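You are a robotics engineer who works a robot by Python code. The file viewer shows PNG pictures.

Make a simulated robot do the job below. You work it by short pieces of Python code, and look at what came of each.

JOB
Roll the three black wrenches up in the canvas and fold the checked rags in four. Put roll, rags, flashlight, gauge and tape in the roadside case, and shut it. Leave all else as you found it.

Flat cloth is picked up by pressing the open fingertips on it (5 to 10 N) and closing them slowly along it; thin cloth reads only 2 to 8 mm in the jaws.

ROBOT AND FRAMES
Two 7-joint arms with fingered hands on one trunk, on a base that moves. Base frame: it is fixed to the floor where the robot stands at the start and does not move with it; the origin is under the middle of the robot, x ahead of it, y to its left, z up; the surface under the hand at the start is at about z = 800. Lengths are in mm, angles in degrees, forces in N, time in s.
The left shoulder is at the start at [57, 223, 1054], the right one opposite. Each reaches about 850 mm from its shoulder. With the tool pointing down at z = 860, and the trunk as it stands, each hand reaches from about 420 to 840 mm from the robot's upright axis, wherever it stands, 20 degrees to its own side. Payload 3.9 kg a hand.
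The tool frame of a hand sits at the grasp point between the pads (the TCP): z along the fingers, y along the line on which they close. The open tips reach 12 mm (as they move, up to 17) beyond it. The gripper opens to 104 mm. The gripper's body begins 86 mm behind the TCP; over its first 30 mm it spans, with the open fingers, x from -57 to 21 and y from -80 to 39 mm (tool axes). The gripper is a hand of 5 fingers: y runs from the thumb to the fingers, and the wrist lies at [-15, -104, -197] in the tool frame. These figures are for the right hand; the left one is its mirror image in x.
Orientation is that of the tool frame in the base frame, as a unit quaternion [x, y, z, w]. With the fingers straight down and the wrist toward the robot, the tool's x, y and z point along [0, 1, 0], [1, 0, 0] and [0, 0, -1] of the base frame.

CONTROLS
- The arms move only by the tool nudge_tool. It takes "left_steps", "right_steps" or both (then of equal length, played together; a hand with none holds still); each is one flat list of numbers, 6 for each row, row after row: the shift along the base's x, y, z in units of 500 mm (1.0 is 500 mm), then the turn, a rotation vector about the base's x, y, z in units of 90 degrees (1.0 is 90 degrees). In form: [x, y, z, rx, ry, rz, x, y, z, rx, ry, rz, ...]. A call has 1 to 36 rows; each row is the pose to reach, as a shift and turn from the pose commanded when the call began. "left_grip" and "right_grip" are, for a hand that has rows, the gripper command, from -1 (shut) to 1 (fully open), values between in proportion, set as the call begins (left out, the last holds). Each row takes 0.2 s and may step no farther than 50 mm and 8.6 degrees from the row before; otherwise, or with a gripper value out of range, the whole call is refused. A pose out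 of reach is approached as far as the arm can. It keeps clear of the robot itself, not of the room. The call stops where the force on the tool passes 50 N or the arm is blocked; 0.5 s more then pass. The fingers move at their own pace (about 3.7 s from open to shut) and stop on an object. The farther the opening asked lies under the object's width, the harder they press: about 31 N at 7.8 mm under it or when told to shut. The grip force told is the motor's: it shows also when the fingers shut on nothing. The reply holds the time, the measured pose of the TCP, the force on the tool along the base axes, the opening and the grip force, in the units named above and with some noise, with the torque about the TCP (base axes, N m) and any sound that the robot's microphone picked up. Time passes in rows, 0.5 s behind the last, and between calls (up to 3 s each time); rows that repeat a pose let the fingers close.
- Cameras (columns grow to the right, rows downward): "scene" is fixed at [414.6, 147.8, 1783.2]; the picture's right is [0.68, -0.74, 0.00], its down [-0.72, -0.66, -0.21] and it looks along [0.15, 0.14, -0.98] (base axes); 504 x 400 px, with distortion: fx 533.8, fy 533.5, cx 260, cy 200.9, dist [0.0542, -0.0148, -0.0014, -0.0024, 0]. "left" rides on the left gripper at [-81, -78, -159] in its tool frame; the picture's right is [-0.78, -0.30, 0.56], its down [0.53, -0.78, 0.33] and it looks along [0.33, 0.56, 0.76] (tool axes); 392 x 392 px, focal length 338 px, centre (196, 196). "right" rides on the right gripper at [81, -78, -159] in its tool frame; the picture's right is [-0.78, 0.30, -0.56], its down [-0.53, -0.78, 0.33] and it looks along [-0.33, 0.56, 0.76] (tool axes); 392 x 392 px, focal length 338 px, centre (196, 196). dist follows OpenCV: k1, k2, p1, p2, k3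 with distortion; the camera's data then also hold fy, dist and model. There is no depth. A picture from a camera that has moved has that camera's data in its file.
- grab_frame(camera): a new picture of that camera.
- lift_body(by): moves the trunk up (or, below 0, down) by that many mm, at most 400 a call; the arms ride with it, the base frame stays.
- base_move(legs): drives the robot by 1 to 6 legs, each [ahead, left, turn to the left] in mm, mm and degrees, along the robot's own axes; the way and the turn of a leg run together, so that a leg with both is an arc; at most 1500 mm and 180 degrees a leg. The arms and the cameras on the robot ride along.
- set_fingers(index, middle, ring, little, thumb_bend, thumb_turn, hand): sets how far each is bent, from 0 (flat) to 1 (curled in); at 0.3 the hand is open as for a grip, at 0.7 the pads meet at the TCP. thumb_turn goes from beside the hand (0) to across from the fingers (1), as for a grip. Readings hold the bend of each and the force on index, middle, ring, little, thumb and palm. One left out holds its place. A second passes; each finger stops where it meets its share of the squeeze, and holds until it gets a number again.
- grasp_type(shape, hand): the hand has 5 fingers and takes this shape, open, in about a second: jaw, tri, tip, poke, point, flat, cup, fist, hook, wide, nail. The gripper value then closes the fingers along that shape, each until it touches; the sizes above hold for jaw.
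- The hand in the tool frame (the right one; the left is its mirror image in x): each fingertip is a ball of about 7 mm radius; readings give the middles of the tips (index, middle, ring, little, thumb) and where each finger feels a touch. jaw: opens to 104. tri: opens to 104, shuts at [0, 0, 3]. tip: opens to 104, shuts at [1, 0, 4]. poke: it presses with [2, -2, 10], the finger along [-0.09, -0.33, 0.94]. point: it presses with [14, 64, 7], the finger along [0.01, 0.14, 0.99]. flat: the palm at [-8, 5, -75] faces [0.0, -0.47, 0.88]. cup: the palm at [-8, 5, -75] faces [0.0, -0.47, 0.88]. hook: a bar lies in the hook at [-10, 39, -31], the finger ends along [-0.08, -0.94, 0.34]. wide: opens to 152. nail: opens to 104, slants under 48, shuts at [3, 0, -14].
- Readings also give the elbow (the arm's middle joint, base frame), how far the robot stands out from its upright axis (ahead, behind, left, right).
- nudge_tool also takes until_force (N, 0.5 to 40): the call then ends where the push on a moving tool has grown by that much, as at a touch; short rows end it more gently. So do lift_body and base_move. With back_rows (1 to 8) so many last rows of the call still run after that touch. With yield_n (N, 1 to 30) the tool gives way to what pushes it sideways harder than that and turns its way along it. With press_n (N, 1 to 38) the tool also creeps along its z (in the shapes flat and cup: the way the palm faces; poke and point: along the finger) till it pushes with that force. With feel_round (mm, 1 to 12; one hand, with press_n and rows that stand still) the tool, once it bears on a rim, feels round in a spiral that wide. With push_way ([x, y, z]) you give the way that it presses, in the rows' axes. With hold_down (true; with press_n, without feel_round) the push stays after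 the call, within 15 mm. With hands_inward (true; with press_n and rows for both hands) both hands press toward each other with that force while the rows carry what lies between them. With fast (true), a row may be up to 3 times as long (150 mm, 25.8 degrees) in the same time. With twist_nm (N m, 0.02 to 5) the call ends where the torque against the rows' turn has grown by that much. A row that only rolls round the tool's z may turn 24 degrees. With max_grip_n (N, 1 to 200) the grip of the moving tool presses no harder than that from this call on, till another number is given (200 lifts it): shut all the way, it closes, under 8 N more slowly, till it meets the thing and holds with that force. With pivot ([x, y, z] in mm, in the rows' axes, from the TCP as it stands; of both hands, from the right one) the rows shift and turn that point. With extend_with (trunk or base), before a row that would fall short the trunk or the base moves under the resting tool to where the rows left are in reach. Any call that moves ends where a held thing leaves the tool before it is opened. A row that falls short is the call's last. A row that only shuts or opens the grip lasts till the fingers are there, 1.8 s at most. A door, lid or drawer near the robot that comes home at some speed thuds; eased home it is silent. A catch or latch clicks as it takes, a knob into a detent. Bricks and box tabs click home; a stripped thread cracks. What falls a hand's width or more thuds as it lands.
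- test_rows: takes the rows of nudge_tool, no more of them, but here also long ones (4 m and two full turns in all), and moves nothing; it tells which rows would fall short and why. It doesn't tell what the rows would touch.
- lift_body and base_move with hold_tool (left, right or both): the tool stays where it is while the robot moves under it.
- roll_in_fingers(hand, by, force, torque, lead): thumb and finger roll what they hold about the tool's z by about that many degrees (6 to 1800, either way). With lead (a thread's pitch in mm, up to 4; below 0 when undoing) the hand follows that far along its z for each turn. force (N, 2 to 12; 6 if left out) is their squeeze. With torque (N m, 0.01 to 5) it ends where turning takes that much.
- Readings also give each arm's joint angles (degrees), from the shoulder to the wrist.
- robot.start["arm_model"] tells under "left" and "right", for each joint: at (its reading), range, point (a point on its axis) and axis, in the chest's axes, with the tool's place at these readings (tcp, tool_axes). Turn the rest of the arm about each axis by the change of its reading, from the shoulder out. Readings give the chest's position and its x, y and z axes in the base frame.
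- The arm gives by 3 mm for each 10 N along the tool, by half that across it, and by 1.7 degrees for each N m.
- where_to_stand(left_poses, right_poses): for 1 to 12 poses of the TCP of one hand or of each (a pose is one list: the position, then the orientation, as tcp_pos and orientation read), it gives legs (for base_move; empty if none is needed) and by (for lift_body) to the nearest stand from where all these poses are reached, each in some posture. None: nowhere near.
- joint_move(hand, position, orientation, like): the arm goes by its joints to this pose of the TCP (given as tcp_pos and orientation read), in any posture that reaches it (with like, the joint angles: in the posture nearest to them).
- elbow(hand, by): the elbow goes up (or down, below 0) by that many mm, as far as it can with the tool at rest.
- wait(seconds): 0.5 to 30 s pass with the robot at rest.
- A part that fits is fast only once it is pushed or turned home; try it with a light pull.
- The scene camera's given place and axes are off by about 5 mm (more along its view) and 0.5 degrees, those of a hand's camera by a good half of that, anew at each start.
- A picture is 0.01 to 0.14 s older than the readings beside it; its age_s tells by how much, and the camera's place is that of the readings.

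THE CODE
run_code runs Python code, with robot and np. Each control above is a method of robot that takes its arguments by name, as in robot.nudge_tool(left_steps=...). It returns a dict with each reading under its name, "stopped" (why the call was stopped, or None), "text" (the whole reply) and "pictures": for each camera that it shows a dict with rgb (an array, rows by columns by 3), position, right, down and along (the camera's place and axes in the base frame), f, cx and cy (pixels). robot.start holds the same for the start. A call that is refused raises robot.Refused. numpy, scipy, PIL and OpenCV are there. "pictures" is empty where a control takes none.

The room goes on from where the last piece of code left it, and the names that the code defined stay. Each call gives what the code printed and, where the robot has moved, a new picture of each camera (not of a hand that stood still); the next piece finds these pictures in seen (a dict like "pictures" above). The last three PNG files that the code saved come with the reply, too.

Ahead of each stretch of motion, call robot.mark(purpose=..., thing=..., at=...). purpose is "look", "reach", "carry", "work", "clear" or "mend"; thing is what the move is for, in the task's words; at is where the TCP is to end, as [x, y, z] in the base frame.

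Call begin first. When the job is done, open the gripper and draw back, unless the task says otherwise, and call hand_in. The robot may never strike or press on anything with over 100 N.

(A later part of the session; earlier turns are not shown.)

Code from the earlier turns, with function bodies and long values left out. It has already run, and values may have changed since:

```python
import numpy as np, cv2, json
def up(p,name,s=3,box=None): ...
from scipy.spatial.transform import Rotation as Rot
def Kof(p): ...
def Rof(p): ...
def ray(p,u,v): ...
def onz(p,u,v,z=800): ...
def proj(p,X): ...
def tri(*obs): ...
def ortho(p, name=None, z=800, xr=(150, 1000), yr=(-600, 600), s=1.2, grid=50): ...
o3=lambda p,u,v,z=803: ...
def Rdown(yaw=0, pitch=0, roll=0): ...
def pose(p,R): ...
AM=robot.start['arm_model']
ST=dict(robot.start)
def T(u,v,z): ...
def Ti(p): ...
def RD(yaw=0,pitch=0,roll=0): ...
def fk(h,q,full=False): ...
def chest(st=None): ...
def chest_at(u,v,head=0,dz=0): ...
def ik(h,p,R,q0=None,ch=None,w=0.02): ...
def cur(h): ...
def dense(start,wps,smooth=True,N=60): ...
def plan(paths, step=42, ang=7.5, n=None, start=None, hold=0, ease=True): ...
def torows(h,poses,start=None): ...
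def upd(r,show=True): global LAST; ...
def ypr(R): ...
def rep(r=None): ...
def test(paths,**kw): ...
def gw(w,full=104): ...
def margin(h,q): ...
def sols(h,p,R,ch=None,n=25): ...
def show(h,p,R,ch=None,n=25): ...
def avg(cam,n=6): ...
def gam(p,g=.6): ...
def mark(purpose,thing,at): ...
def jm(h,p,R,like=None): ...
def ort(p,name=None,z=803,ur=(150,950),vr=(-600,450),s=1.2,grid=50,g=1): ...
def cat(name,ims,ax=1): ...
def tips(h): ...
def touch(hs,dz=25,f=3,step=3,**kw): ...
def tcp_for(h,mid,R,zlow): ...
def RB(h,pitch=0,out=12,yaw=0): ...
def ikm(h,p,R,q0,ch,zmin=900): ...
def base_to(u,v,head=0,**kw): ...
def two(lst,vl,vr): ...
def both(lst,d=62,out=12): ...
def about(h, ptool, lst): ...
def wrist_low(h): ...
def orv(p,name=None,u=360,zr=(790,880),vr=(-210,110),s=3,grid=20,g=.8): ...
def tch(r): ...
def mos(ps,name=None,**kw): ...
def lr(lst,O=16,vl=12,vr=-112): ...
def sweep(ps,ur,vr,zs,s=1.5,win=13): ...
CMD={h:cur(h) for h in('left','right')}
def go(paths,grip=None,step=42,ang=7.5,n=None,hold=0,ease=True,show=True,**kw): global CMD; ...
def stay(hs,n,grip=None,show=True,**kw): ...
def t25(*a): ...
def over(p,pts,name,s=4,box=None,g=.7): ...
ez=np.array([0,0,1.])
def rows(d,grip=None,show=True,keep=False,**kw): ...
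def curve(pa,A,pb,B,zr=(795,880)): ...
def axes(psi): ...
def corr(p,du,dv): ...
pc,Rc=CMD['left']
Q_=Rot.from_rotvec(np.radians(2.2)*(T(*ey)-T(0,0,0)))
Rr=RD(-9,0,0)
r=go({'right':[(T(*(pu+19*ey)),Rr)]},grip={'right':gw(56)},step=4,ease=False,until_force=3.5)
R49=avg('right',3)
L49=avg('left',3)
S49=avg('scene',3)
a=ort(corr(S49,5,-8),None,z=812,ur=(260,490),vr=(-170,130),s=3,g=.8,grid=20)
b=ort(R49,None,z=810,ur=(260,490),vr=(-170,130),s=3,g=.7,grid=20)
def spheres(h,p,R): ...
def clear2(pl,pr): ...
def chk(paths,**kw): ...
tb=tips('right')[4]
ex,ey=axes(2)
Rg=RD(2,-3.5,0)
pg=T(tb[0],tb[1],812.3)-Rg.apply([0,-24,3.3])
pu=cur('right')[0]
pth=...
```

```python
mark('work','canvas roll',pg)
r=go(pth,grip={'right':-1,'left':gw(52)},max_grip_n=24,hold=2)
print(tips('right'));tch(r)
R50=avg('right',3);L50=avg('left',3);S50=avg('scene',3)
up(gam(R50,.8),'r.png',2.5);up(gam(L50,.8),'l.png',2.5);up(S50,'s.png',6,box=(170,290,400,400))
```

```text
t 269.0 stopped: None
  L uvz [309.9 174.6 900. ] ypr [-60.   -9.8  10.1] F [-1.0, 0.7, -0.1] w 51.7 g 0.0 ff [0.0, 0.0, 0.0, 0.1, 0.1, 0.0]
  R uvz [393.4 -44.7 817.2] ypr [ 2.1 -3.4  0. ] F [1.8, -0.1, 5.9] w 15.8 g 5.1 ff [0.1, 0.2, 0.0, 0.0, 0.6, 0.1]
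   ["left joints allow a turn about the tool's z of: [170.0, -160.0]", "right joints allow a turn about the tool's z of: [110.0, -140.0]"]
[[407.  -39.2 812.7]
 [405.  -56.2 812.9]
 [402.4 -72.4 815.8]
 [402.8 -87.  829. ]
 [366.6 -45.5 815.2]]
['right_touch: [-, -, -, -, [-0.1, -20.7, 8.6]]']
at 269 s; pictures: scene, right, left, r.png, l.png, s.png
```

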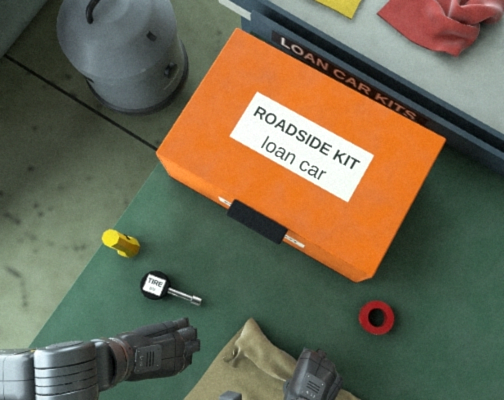

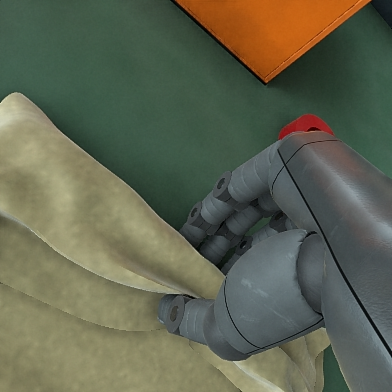

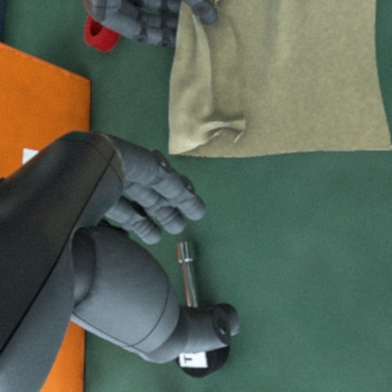

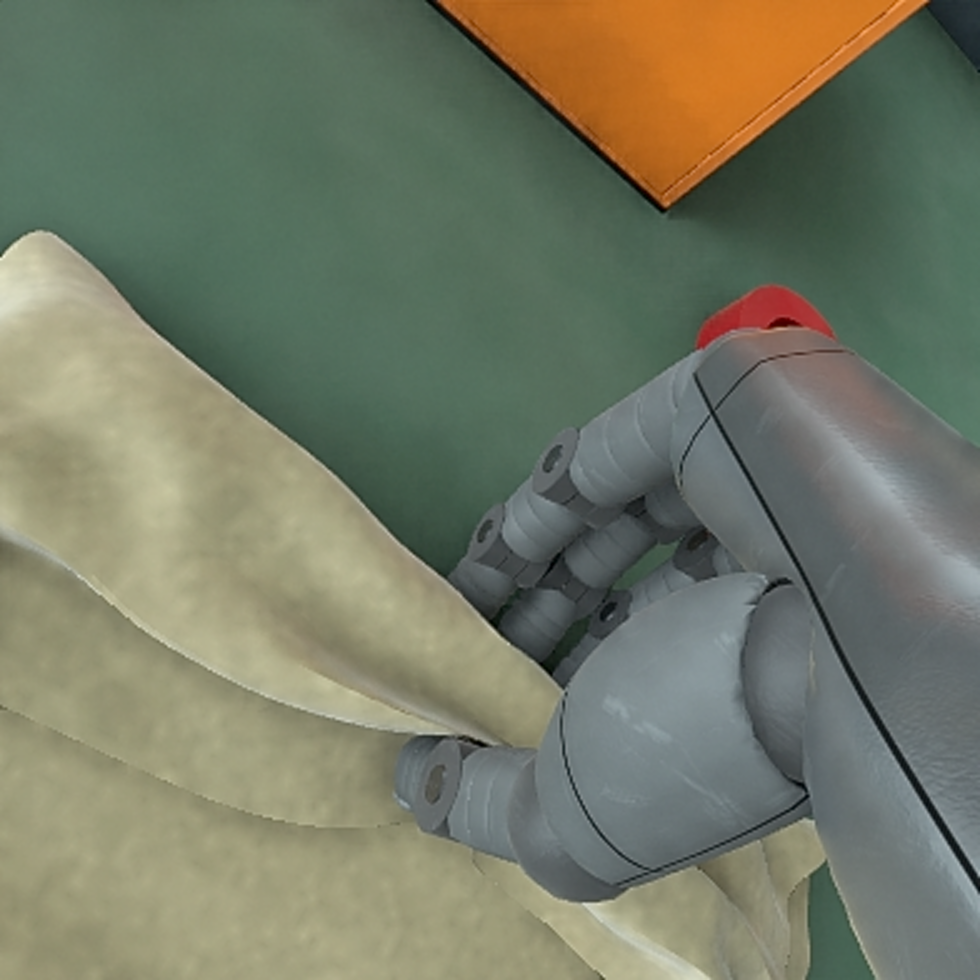

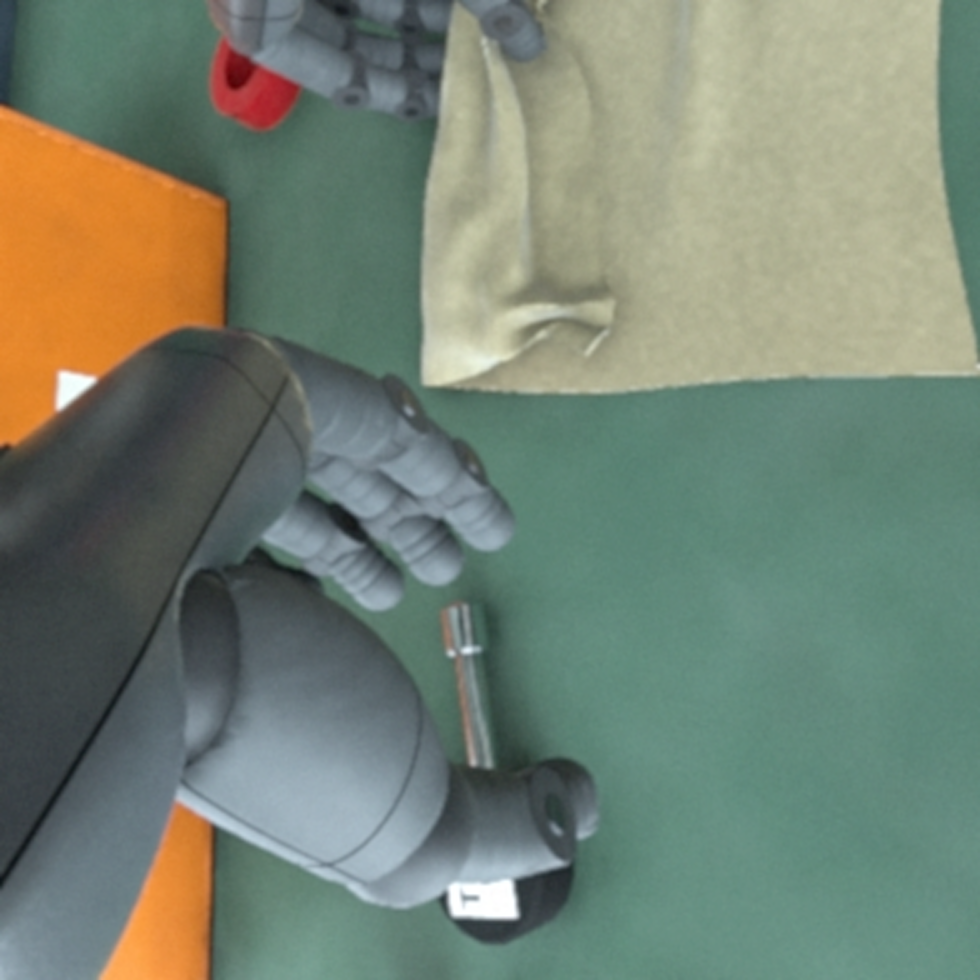

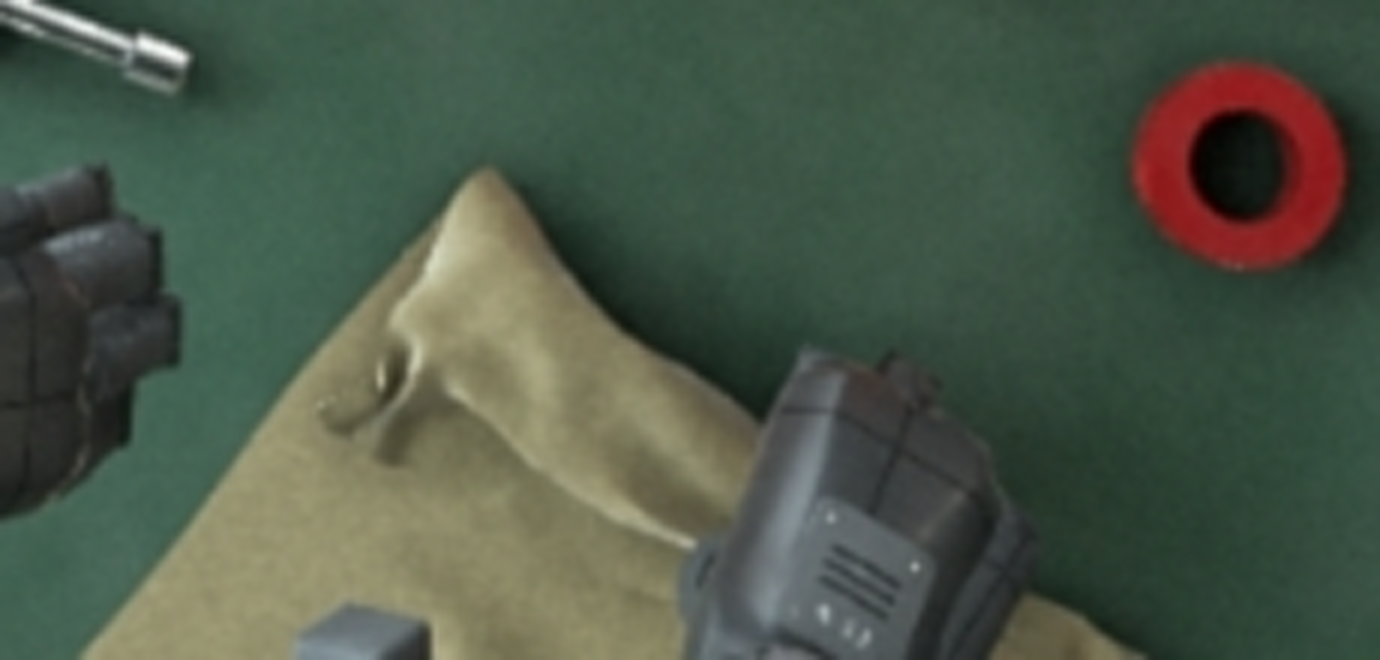

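```python
mark('mend','canvas roll',T(391,-45,812))
Rg=RD(2,-2,0)
pu=Ti(cur('right')[0])
r=rows({'right':[(T(*(pu+a*ey+b*ez)),Rg) for a,b in[(0,-.5),(0,-1),(0,-1.5),(-.5,-3),(-1,-4),(-1,-4.5)]]},grip={'right':gw(44)},show=False)
print(tips('right')[[0,1,4]],ST['right_ft_force'],ST['right_width']);tch(r)
r=stay('right',3,None,press_n=9)
print(tips('right')[[0,1,4]]);tch(r)
```

```text
[[421.1 -36.3 808.1]
 [421.2 -54.3 808.6]
 [362.4 -44.8 811.2]] [-0.2, 0.0, 0.4] 44.1
['right_touch: [[9.9, 30.1, 11.6], -, -, -, -]']
t 271.6 stopped: None
  L uvz [309.5 174.7 900. ] ypr [-60.   -9.8  10.1] F [-1.1, 0.6, -0.4] w 51.7 g 0.0 ff [0.0, 0.0, 0.0, 0.1, 0.0, 0.1]
  R uvz [393.6 -43.8 812.3] ypr [ 2.  -1.5  0.2] F [-0.8, -1.3, 9.5] w 43.5 g 0.0 ff [7.0, 2.5, 0.1, 0.0, 0.1, 0.0]
   ["right joints allow a turn about the tool's z of: [110.0, -140.0]"]
[[421.4 -37.1 807.6]
 [421.7 -53.7 807.3]
 [363.6 -44.4 809.9]]
['right_touch: [[10.3, 28.5, 12.0], [-9.2, 27.1, 12.2], -, -, -]']
at 272 s; pictures: scene, right
```

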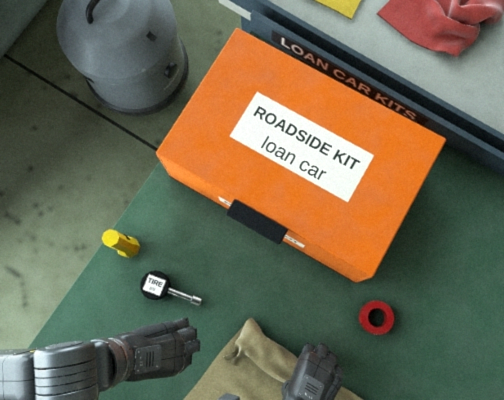

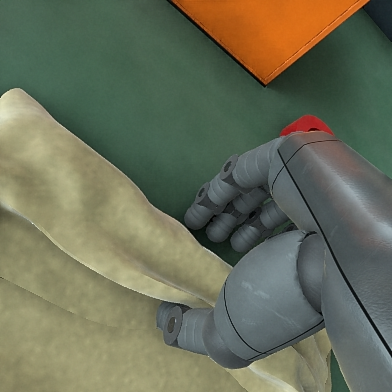

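```python
Rg=RD(2,-0.8,0)
pu=Ti(cur('right')[0])
r=rows({'right':[(T(*(pu+a*ey)),Rg) for a in (0,-1.5,-3,-4,-4,-4,-4)]},grip={'right':-1},press_n=7,max_grip_n=24)
print(tips('right'));tch(r)
R51=avg('right',3);L51=avg('left',3);S51=avg('scene',3)
up(gam(R51,.8),'r.png',2.5);up(gam(L51,.8),'l.png',5,box=(100,0,300,180));up(S51,'s.png',6,box=(170,290,400,400))
```

```text
t 273.5 stopped: None
  L uvz [309.7 174.7 900.1] ypr [-60.   -9.7  10.1] F [-0.9, 0.6, -0.2] w 51.7 g 0.0 ff [0.1, 0.1, 0.0, 0.1, 0.0, 0.1]
  R uvz [390.3 -44.  813. ] ypr [ 2.  -0.9 -0.1] F [1.6, -0.2, 6.7] w 19.3 g 24.2 ff [8.1, 0.5, 0.3, 0.1, 1.1, 0.0]
   ["right joints allow a turn about the tool's z of: [120.0, -150.0]"]
[[405.6 -37.6 808.6]
 [406.6 -54.7 808.7]
 [404.  -71.5 811.7]
 [403.7 -85.4 825. ]
 [366.  -43.8 810.4]]
['right_touch: [[5.8, 12.5, 5.3], [-9.6, 10.6, 4.8], -, -, [0.3, -16.8, 3.4]]']
at 274 s; pictures: scene, right, r.png, l.png, s.png
```

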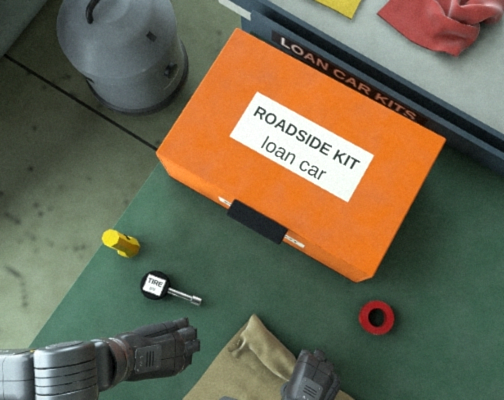

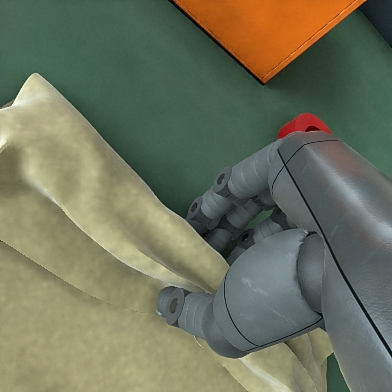

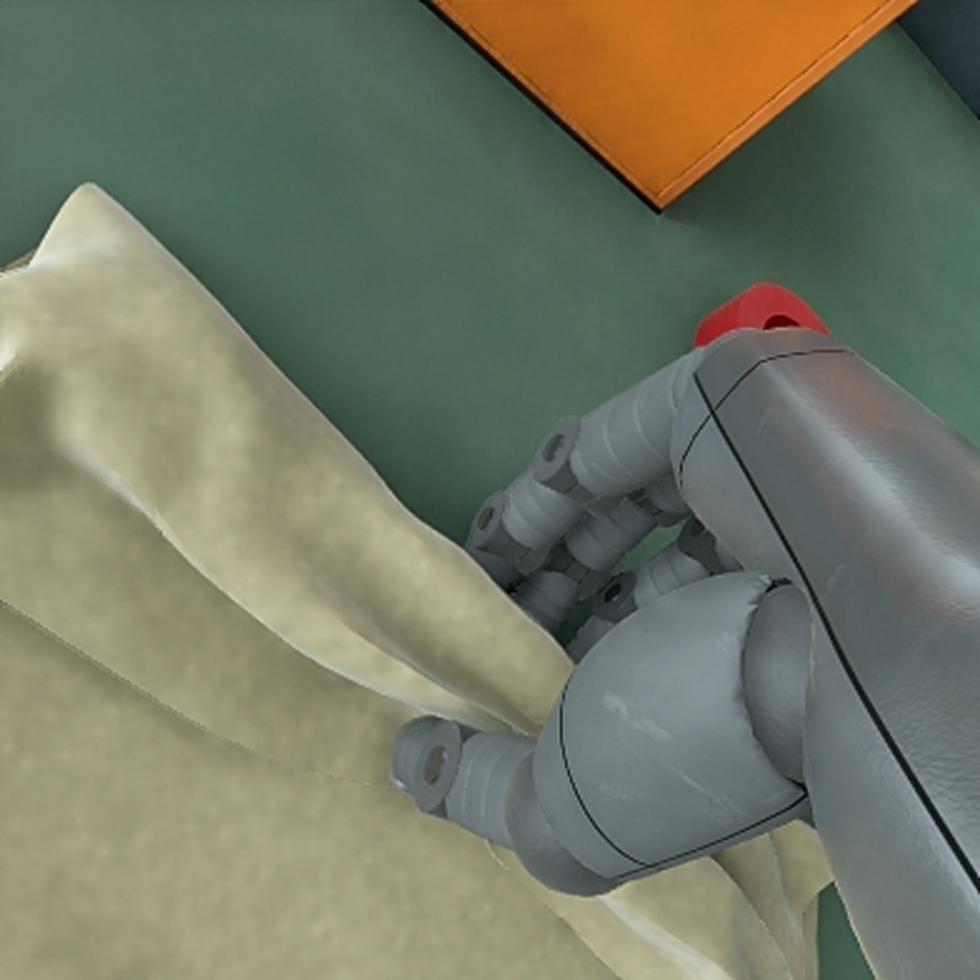

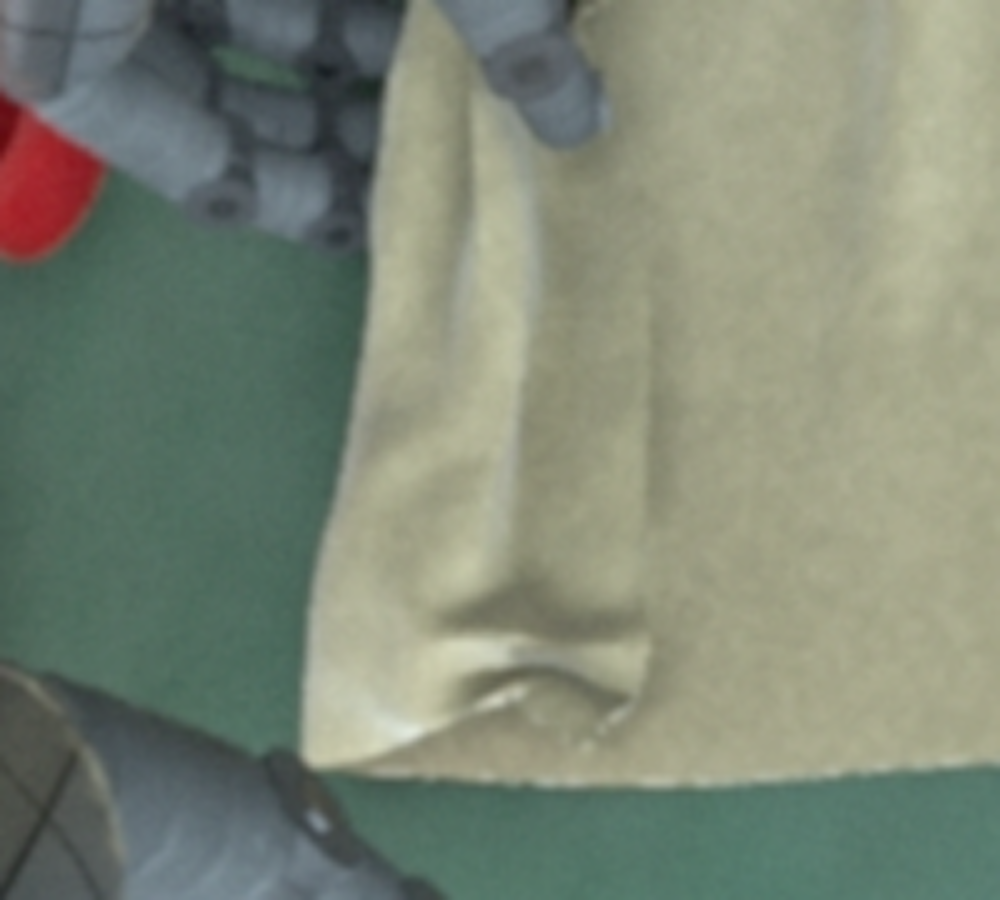

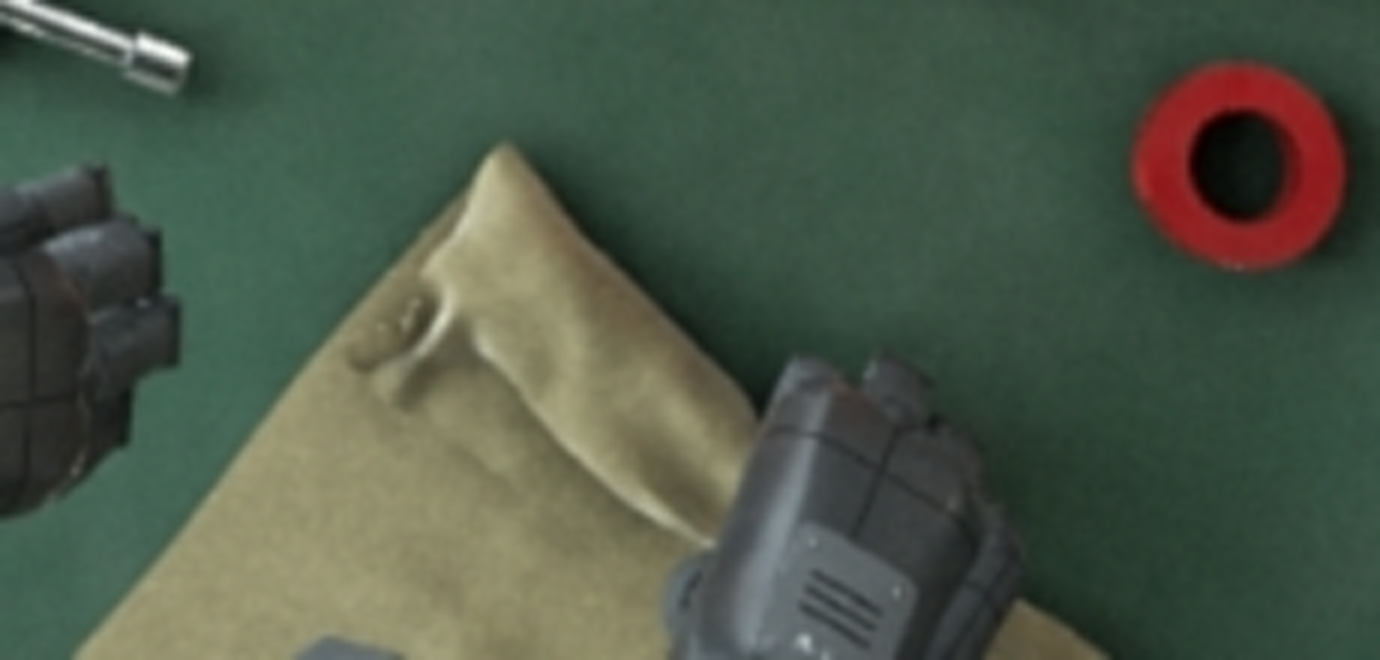

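```python
def maps(S,R,L,z=815,ur=(210,470),vr=(-190,130),s=2,name='o.png'):
    cat(name,[ort(corr(S,5,-8),None,z=z,ur=ur,vr=vr,s=s,g=.8,grid=20),ort(R,None,z=z,ur=ur,vr=vr,s=s,g=.8,grid=20),ort(L,None,z=z,ur=ur,vr=vr,s=s,g=.8,grid=20)])
maps(S51,R51,L51)
print(ST['right_wrist_torque'])
```

```text
[-0.1, -0.05, 0.1]
at 274 s; pictures: o.png
```

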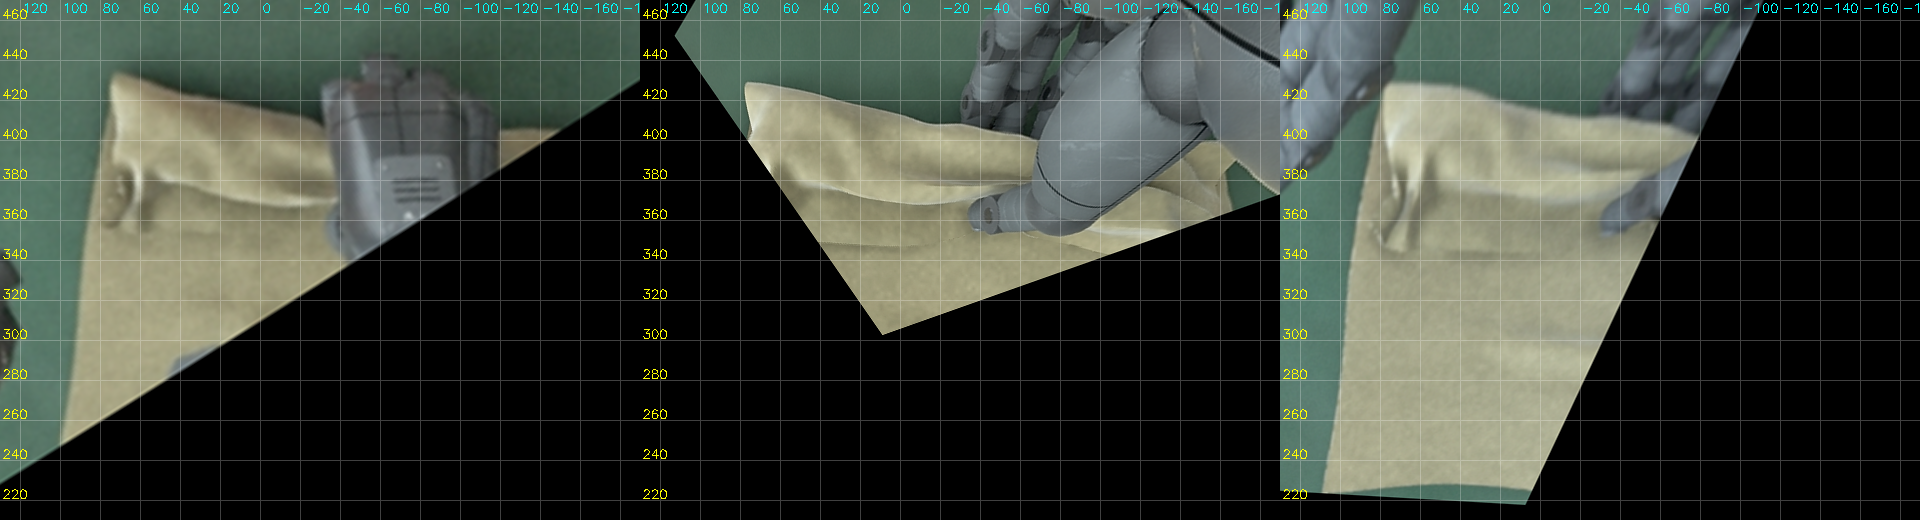

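```python
def V(d): return T(*d)-T(0,0,0)
def turn(h,piv,psi,deg,shift=(0,0,0),n=4,start=None):
    # roll toward the robot about the axis through piv (uvz) along the bundle
    p,R=start or cur(h);ex_,ey_=axes(psi);c=T(*piv);out=[]
    for k in range(1,n+1):
        Q_=Rot.from_rotvec(-np.radians(deg*k/n)*V(ex_));out.append((c+Q_.apply(p-c)+V(np.array(shift,float))*k/n,Q_*R))
    return out
tb=tips('right')[4]
rp=turn('right',tb,-7,42,(0,0,3))
print(ypr(rp[-1][1]),Ti(rp[-1][0]))
RL=RD(-7,-48,0);zt=RL.apply([0,0,1]);yt=RL.apply([0,1,0])
PL=T(388,3,828.5)
lp=[(T(345,160,905),RD(-45,-20,5)),(T(395,110,895),RD(-25,-35,0)),(T(425,45,875),RD(-10,-46,0)),(PL-5*yt-38*zt,RL)]
print(Ti(lp[-1][0]))
pth={'right':rp,'left':lp};chk(pth)
print(clear2((PL,RL),rp[-1]))
```

```text
[-0.4 40.7 -6.1] [382.4 -43.  831.5]
[412.7  -0.  857.6]
cam/body clearance [(54, 130), (66, 126), (79, 123), (79, 122), (90, 118), (101, 110), (111, 101), (109, 86), (107, 62), (104, 33), (104, 18)]
11 rows: every row is in reach
(66, 11)
at 274 s; pictures: scene
```

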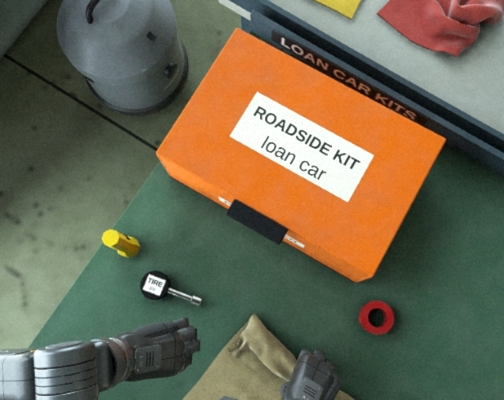

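```python
mark('work','canvas roll',PL)
r=go(pth,grip={'left':gw(44)},step=36,ang=6.5)
print(tips('right'),tips('left'));tch(r);print(ST['right_wrist_torque'])
R52=avg('right',3);L52=avg('left',3);S52=avg('scene',3)
up(gam(R52,.8),'r.png',2.5);up(gam(L52,.7),'l.png',2.5);up(S52,'s.png',6,box=(170,290,400,400))
```

```text
t 277.8 stopped: None
  L uvz [412.9   0.6 857.5] ypr [ -6.9 -48.1   0.1] F [-0.4, 1.8, -1.1] w 43.9 g 0.1 ff [0.1, 0.0, 0.0, 0.0, 0.1, 0.1]
  R uvz [380.  -43.4 826.9] ypr [-0.1 40.2 -5.9] F [-0.1, -0.3, -2.6] w 1.7 g 23.8 ff [8.8, 1.0, 0.0, 0.0, 3.1, 0.1]
   ["left joints allow a turn about the tool's z of: [40.0, -30.0]", "right joints allow a turn about the tool's z of: [60.0, -100.0]"]
[[389.9 -42.1 830.7]
 [386.6 -55.3 829.1]
 [382.  -70.2 832.8]
 [375.4 -85.6 842.8]
 [373.2 -40.1 816.5]] [[427.9  -7.1 833.2]
 [431.4   9.5 832.1]
 [435.8  26.2 833.3]
 [448.   39.5 842.3]
 [390.5   3.2 878.7]]
['right_touch: [[2.5, 5.8, 4.1], [-8.7, 0.3, 4.3], -, -, [0.6, -6.6, 3.1]]']
[-0.05, 0.06, 0.02]
at 279 s; pictures: scene, right, left, r.png, l.png, s.png
```

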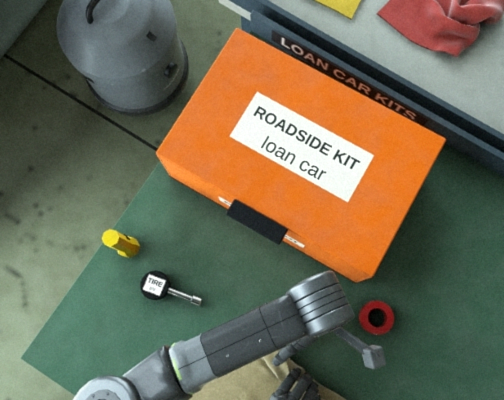

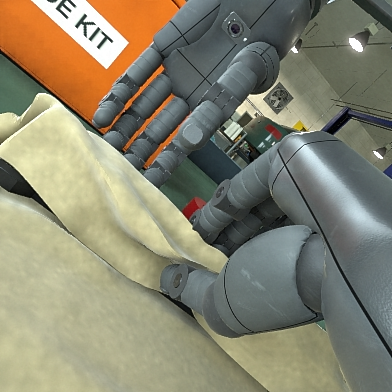

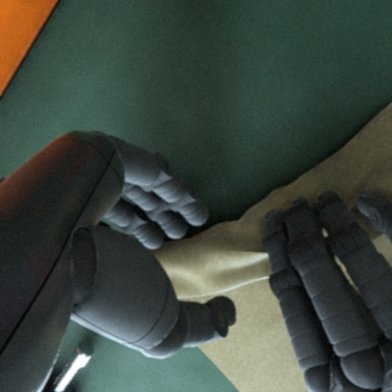

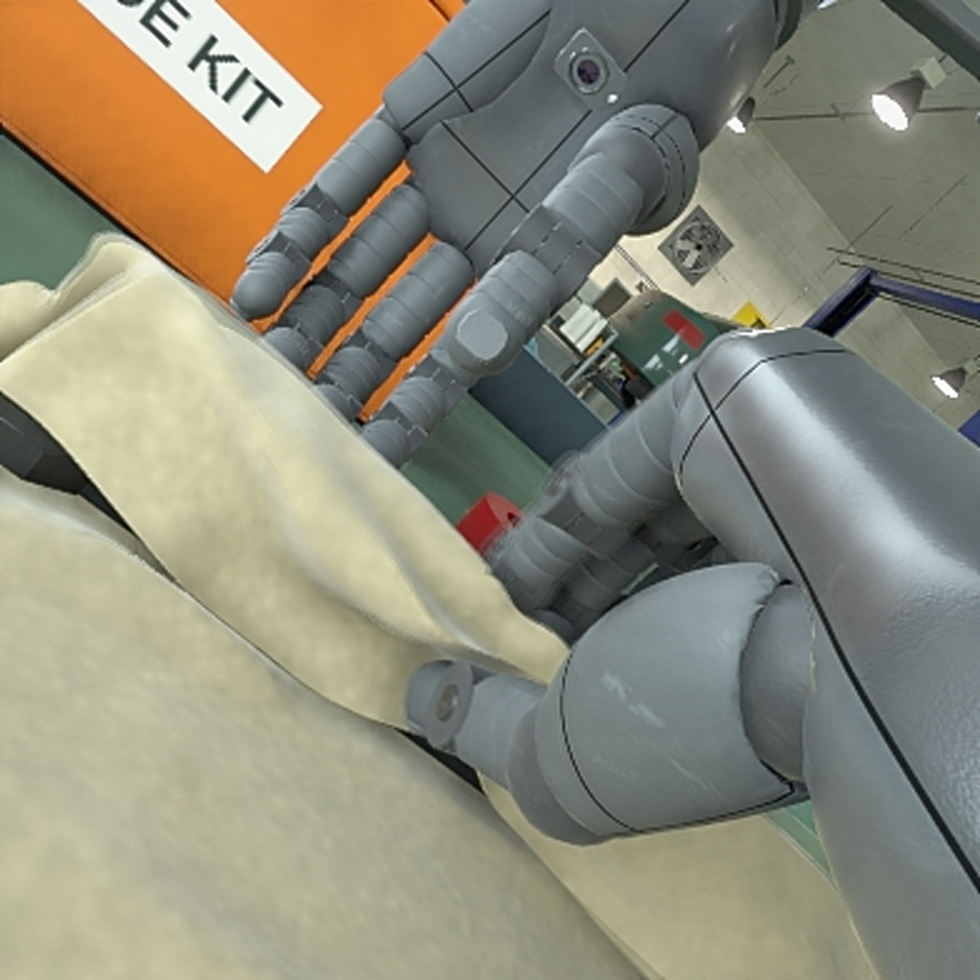

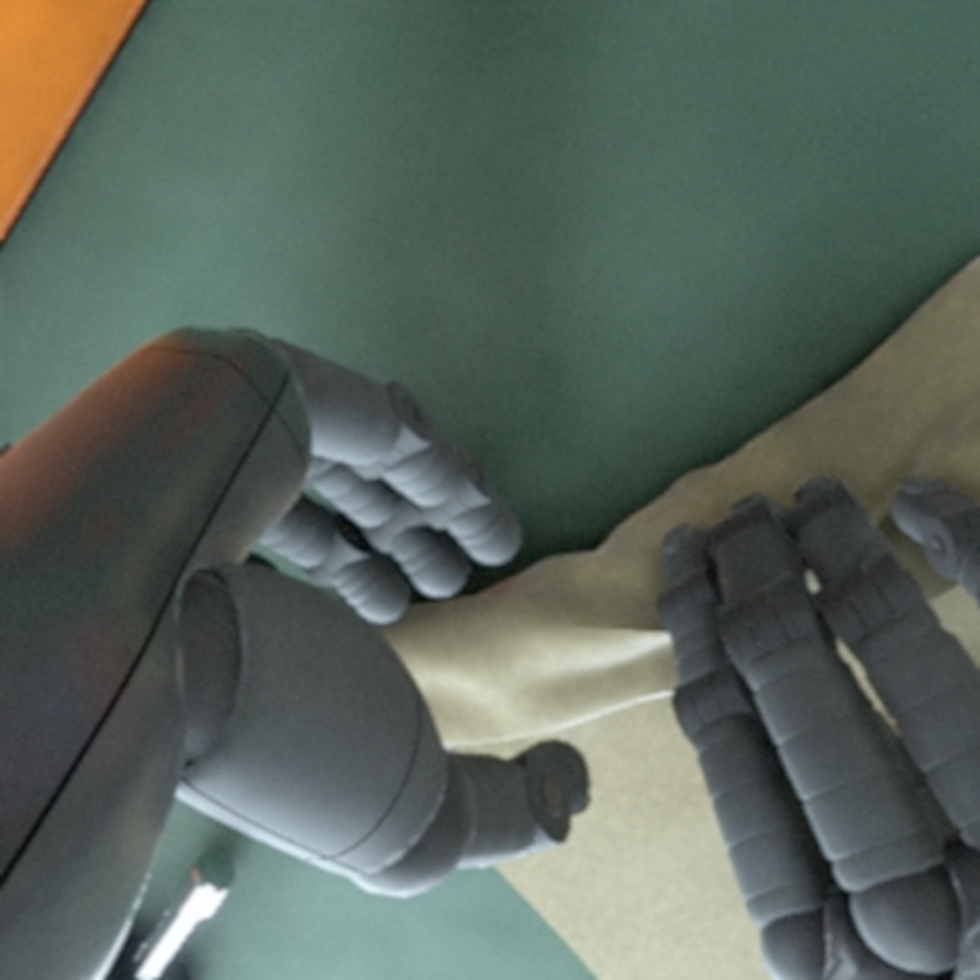

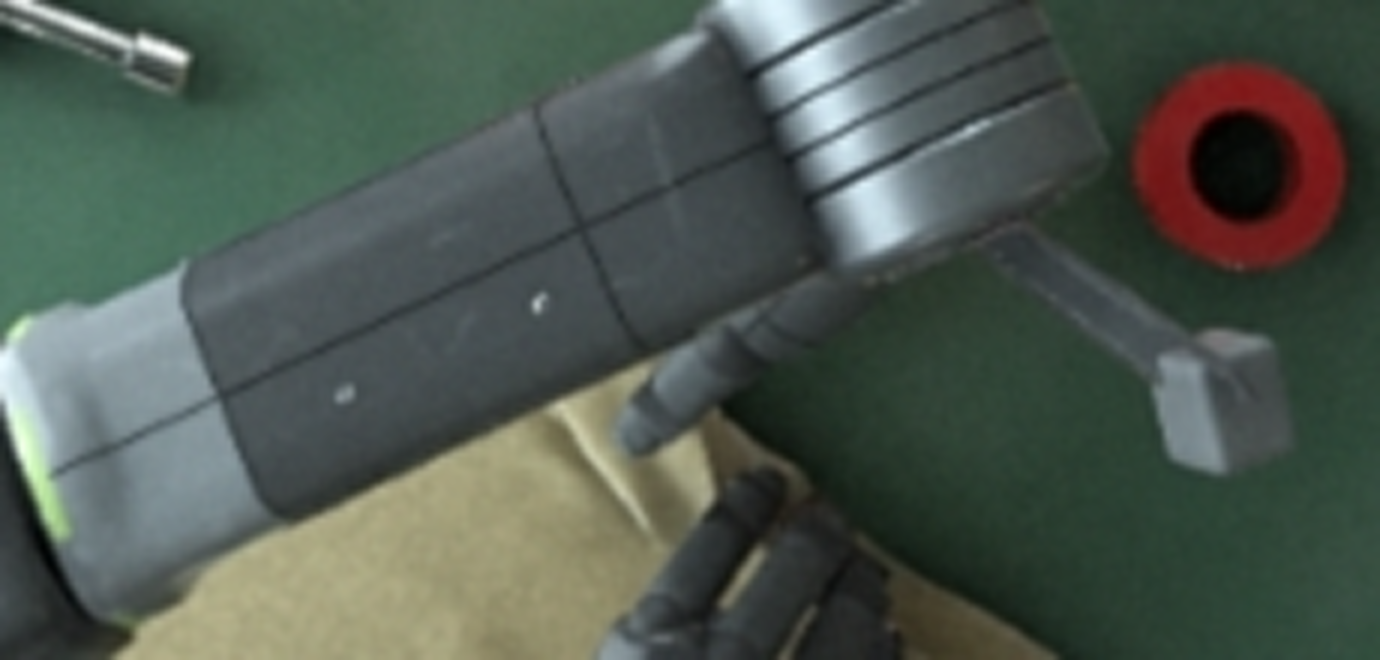

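```python
for nm,(x,y) in dict(shaftA=(405,733),shaftB=(478,785),headlow=(75,492),headtop=(10,400),sh=(125,525),edge1=(180,585),edge2=(300,680),corner=(0,360)).items():
    print(nm,[Ti(onz(R52,x/2.5,y/2.5,z)).tolist() for z in (803,810,818)])
up(gam(R52,.55),'r.png',9,box=(0,130,120,250));up(gam(R52,.55),'r2.png',9,box=(130,230,250,350))
maps(S52,R52,L52,z=810)
```

```text
shaftA [[372.44532394163656, -42.28626683109056, 803.0], [359.9436056574811, -35.273077618214025, 810.0], [345.6559276184463, -27.2580042320694, 818.0]]
shaftB [[371.5475726728383, -64.85760908951708, 803.0], [359.11867314744984, -56.013604166223566, 810.0], [344.9142165470058, -45.90616996817383, 818.0]]
headlow [[377.6777525063236, 42.59260860413127, 803.0], [364.75161939073354, 42.721068639179826, 810.0], [349.9788958300591, 42.867880107806776, 818.0]]
headtop [[393.50941086776146, 63.017765468541874, 803.0], [379.2991339685089, 61.489492038342796, 810.0], [363.05881751222034, 59.74289383240094, 818.0]]
sh [[378.1301981780457, 31.58802614817988, 803.0], [365.1673661087817, 32.609094261926735, 810.0], [350.3527008867658, 33.776029249065964, 818.0]]
edge1 [[370.88915436929153, 16.913529830066956, 803.0], [358.5136607317921, 19.124881538562246, 810.0], [344.37023943179275, 21.6521406339854, 818.0]]
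edge2 [[366.37793606955535, -13.264209092882595, 803.0], [354.3683581689986, -8.605068595735554, 810.0], [340.6431262826481, -3.280336598996094, 818.0]]
corner [[405.971467218454, 70.61590969811071, 803.0], [390.75036303699005, 68.47133256447034, 810.0], [373.35481540103126, 66.02038726888135, 818.0]]
at 279 s; pictures: r.png, r2.png, o.png
```

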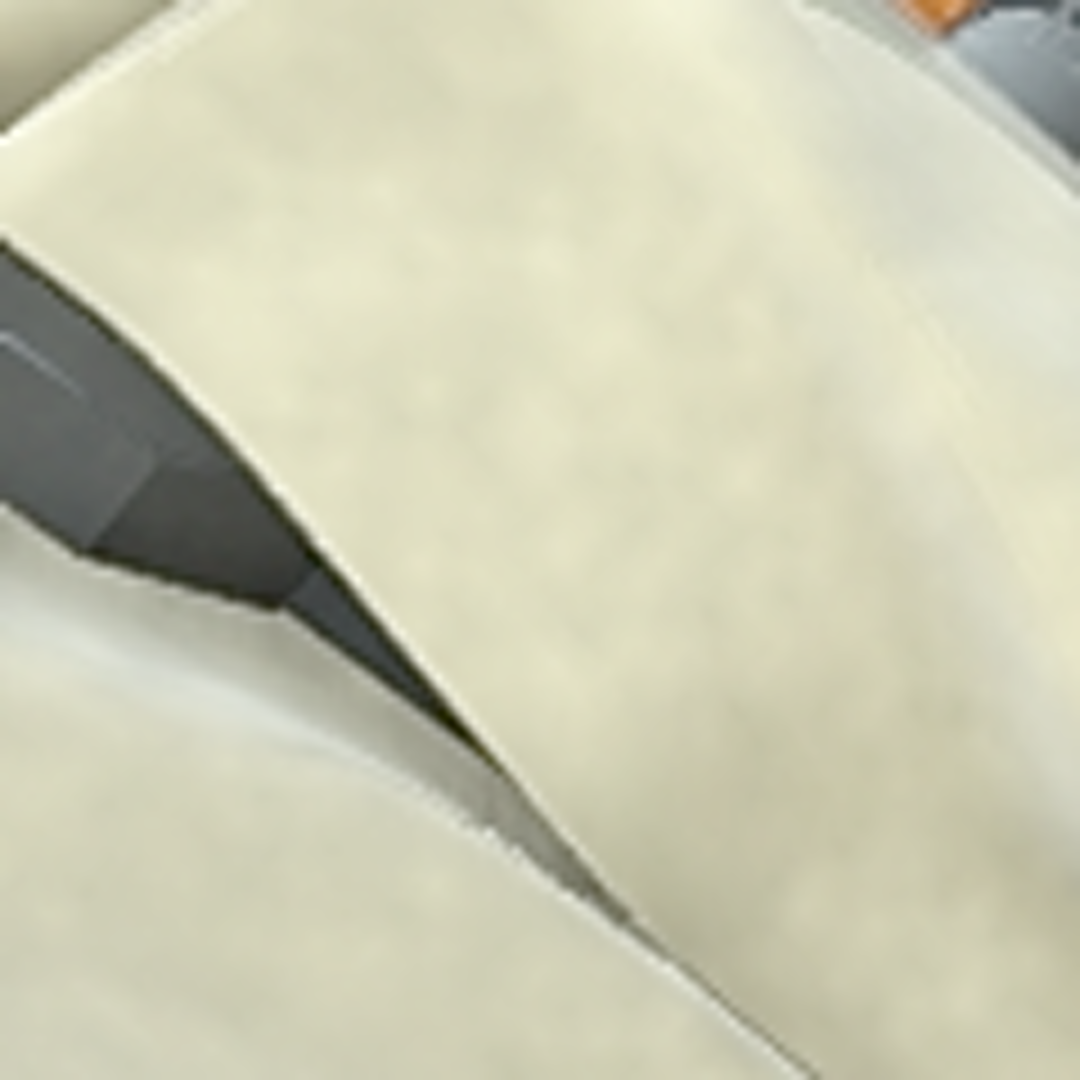

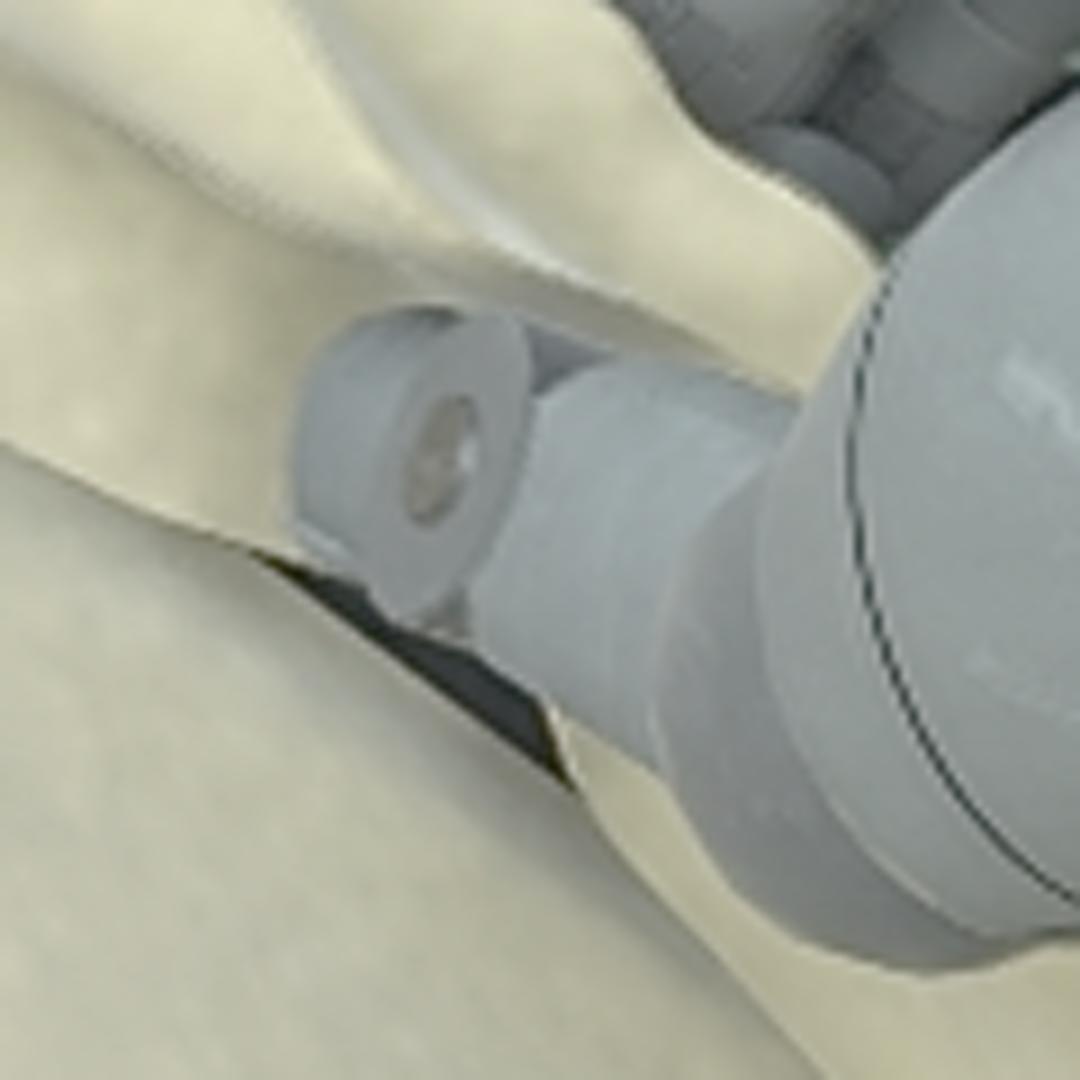

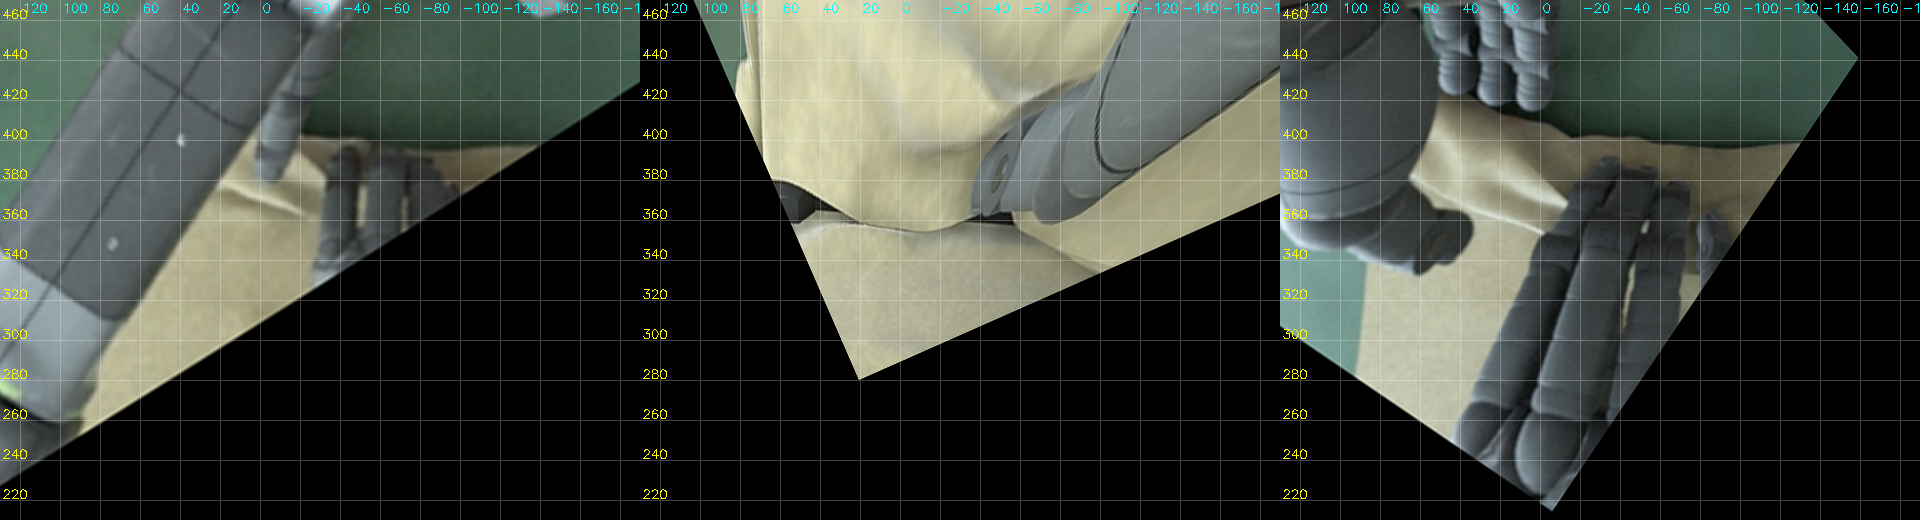

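```python
pc=(tips('right')[0]+tips('right')[4])/2;print(pc)
rp=turn('right',pc,-7,-34,(0,0,-1),n=4)
print(ypr(rp[-1][1]),Ti(rp[-1][0]))
lp=[(T(425,50,885),RD(-10,-44,0)),(T(395,115,900),RD(-18,-32,0)),(T(345,165,905),RD(-25,-18,3)),(T(300,180,900),RD(-25,-5,4))]
pth={'right':rp,'left':lp};chk(pth)
mark('mend','canvas roll',rp[-1][0])
r=go(pth,step=36,ang=6.5)
pu=Ti(cur('right')[0]);R=cur('right')[1]
r=go({'right':[(T(pu[0],pu[1],815),R)]},step=2,until_force=4.5,ease=False)
print(tips('right'));tch(r)
R53=avg('right',3);L53=avg('left',3);S53=avg('scene',3)
up(gam(R53,.8),'r.png',2.5);up(gam(L53,.7),'l.png',2.5);up(S53,'s.png',6,box=(170,290,400,400))
```

```text
[381.5 -41.1 823.6]
[ 2.   6.4 -1.1] [382.  -43.7 826.1]
cam/body clearance [(112, 43), (119, 74), (122, 100), (117, 118), (109, 134), (88, 149), (77, 153), (85, 161), (90, 165)]
9 rows: every row is in reach
t 281.9 stopped: None
  L uvz [299.8 179.9 900. ] ypr [-25.   -5.2   4. ] F [-0.7, 0.5, -0.3] w 43.9 g 0.1 ff [0.0, 0.0, 0.0, 0.1, 0.0, 0.0]
  R uvz [382.3 -43.9 826.4] ypr [ 1.9  6.7 -1.4] F [-0.1, 0.1, -2.6] w 0.0 g 23.9 ff [12.1, 0.9, 0.0, 0.0, 3.4, 0.0]
   ["left joints allow a turn about the tool's z of: [200.0, -150.0]", "right joints allow a turn about the tool's z of: [110.0, -210.0]"]
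t 283.6 stopped: stopped in row 6 (right hand): the force on the tool changed by as much as was asked; the commanded pose now lies on the row's line, as far along as the tool got
  L uvz [299.7 179.9 900. ] ypr [-25.   -5.2   4. ] F [-0.5, 0.3, -0.3] w 43.9 g 0.0 ff [0.0, 0.1, 0.1, 0.0, 0.0, 0.1]
  R uvz [382.2 -43.3 820.4] ypr [ 1.9  6.7 -1.4] F [0.2, -0.4, -0.8] w 0.0 g 24.3 ff [11.6, 1.1, 0.0, 0.0, 3.2, 0.0]
   ["right joints allow a turn about the tool's z of: [110.0, -210.0]", "stopped in row 6 (right hand): the force on the tool changed by as much as was asked; the commanded pose now lies on the row's line, as far along as the tool got"]
[[392.5 -38.7 816.6]
 [387.7 -55.  817.7]
 [386.6 -70.4 822.6]
 [384.9 -84.9 833.9]
 [370.3 -37.6 815.9]]
['right_touch: [[5.8, 5.7, 5.6], [-9.7, 0.0, 2.7], -, -, [4.2, -6.0, 3.3]]']
at 284 s; pictures: scene, right, left, r.png, l.png, s.png
```

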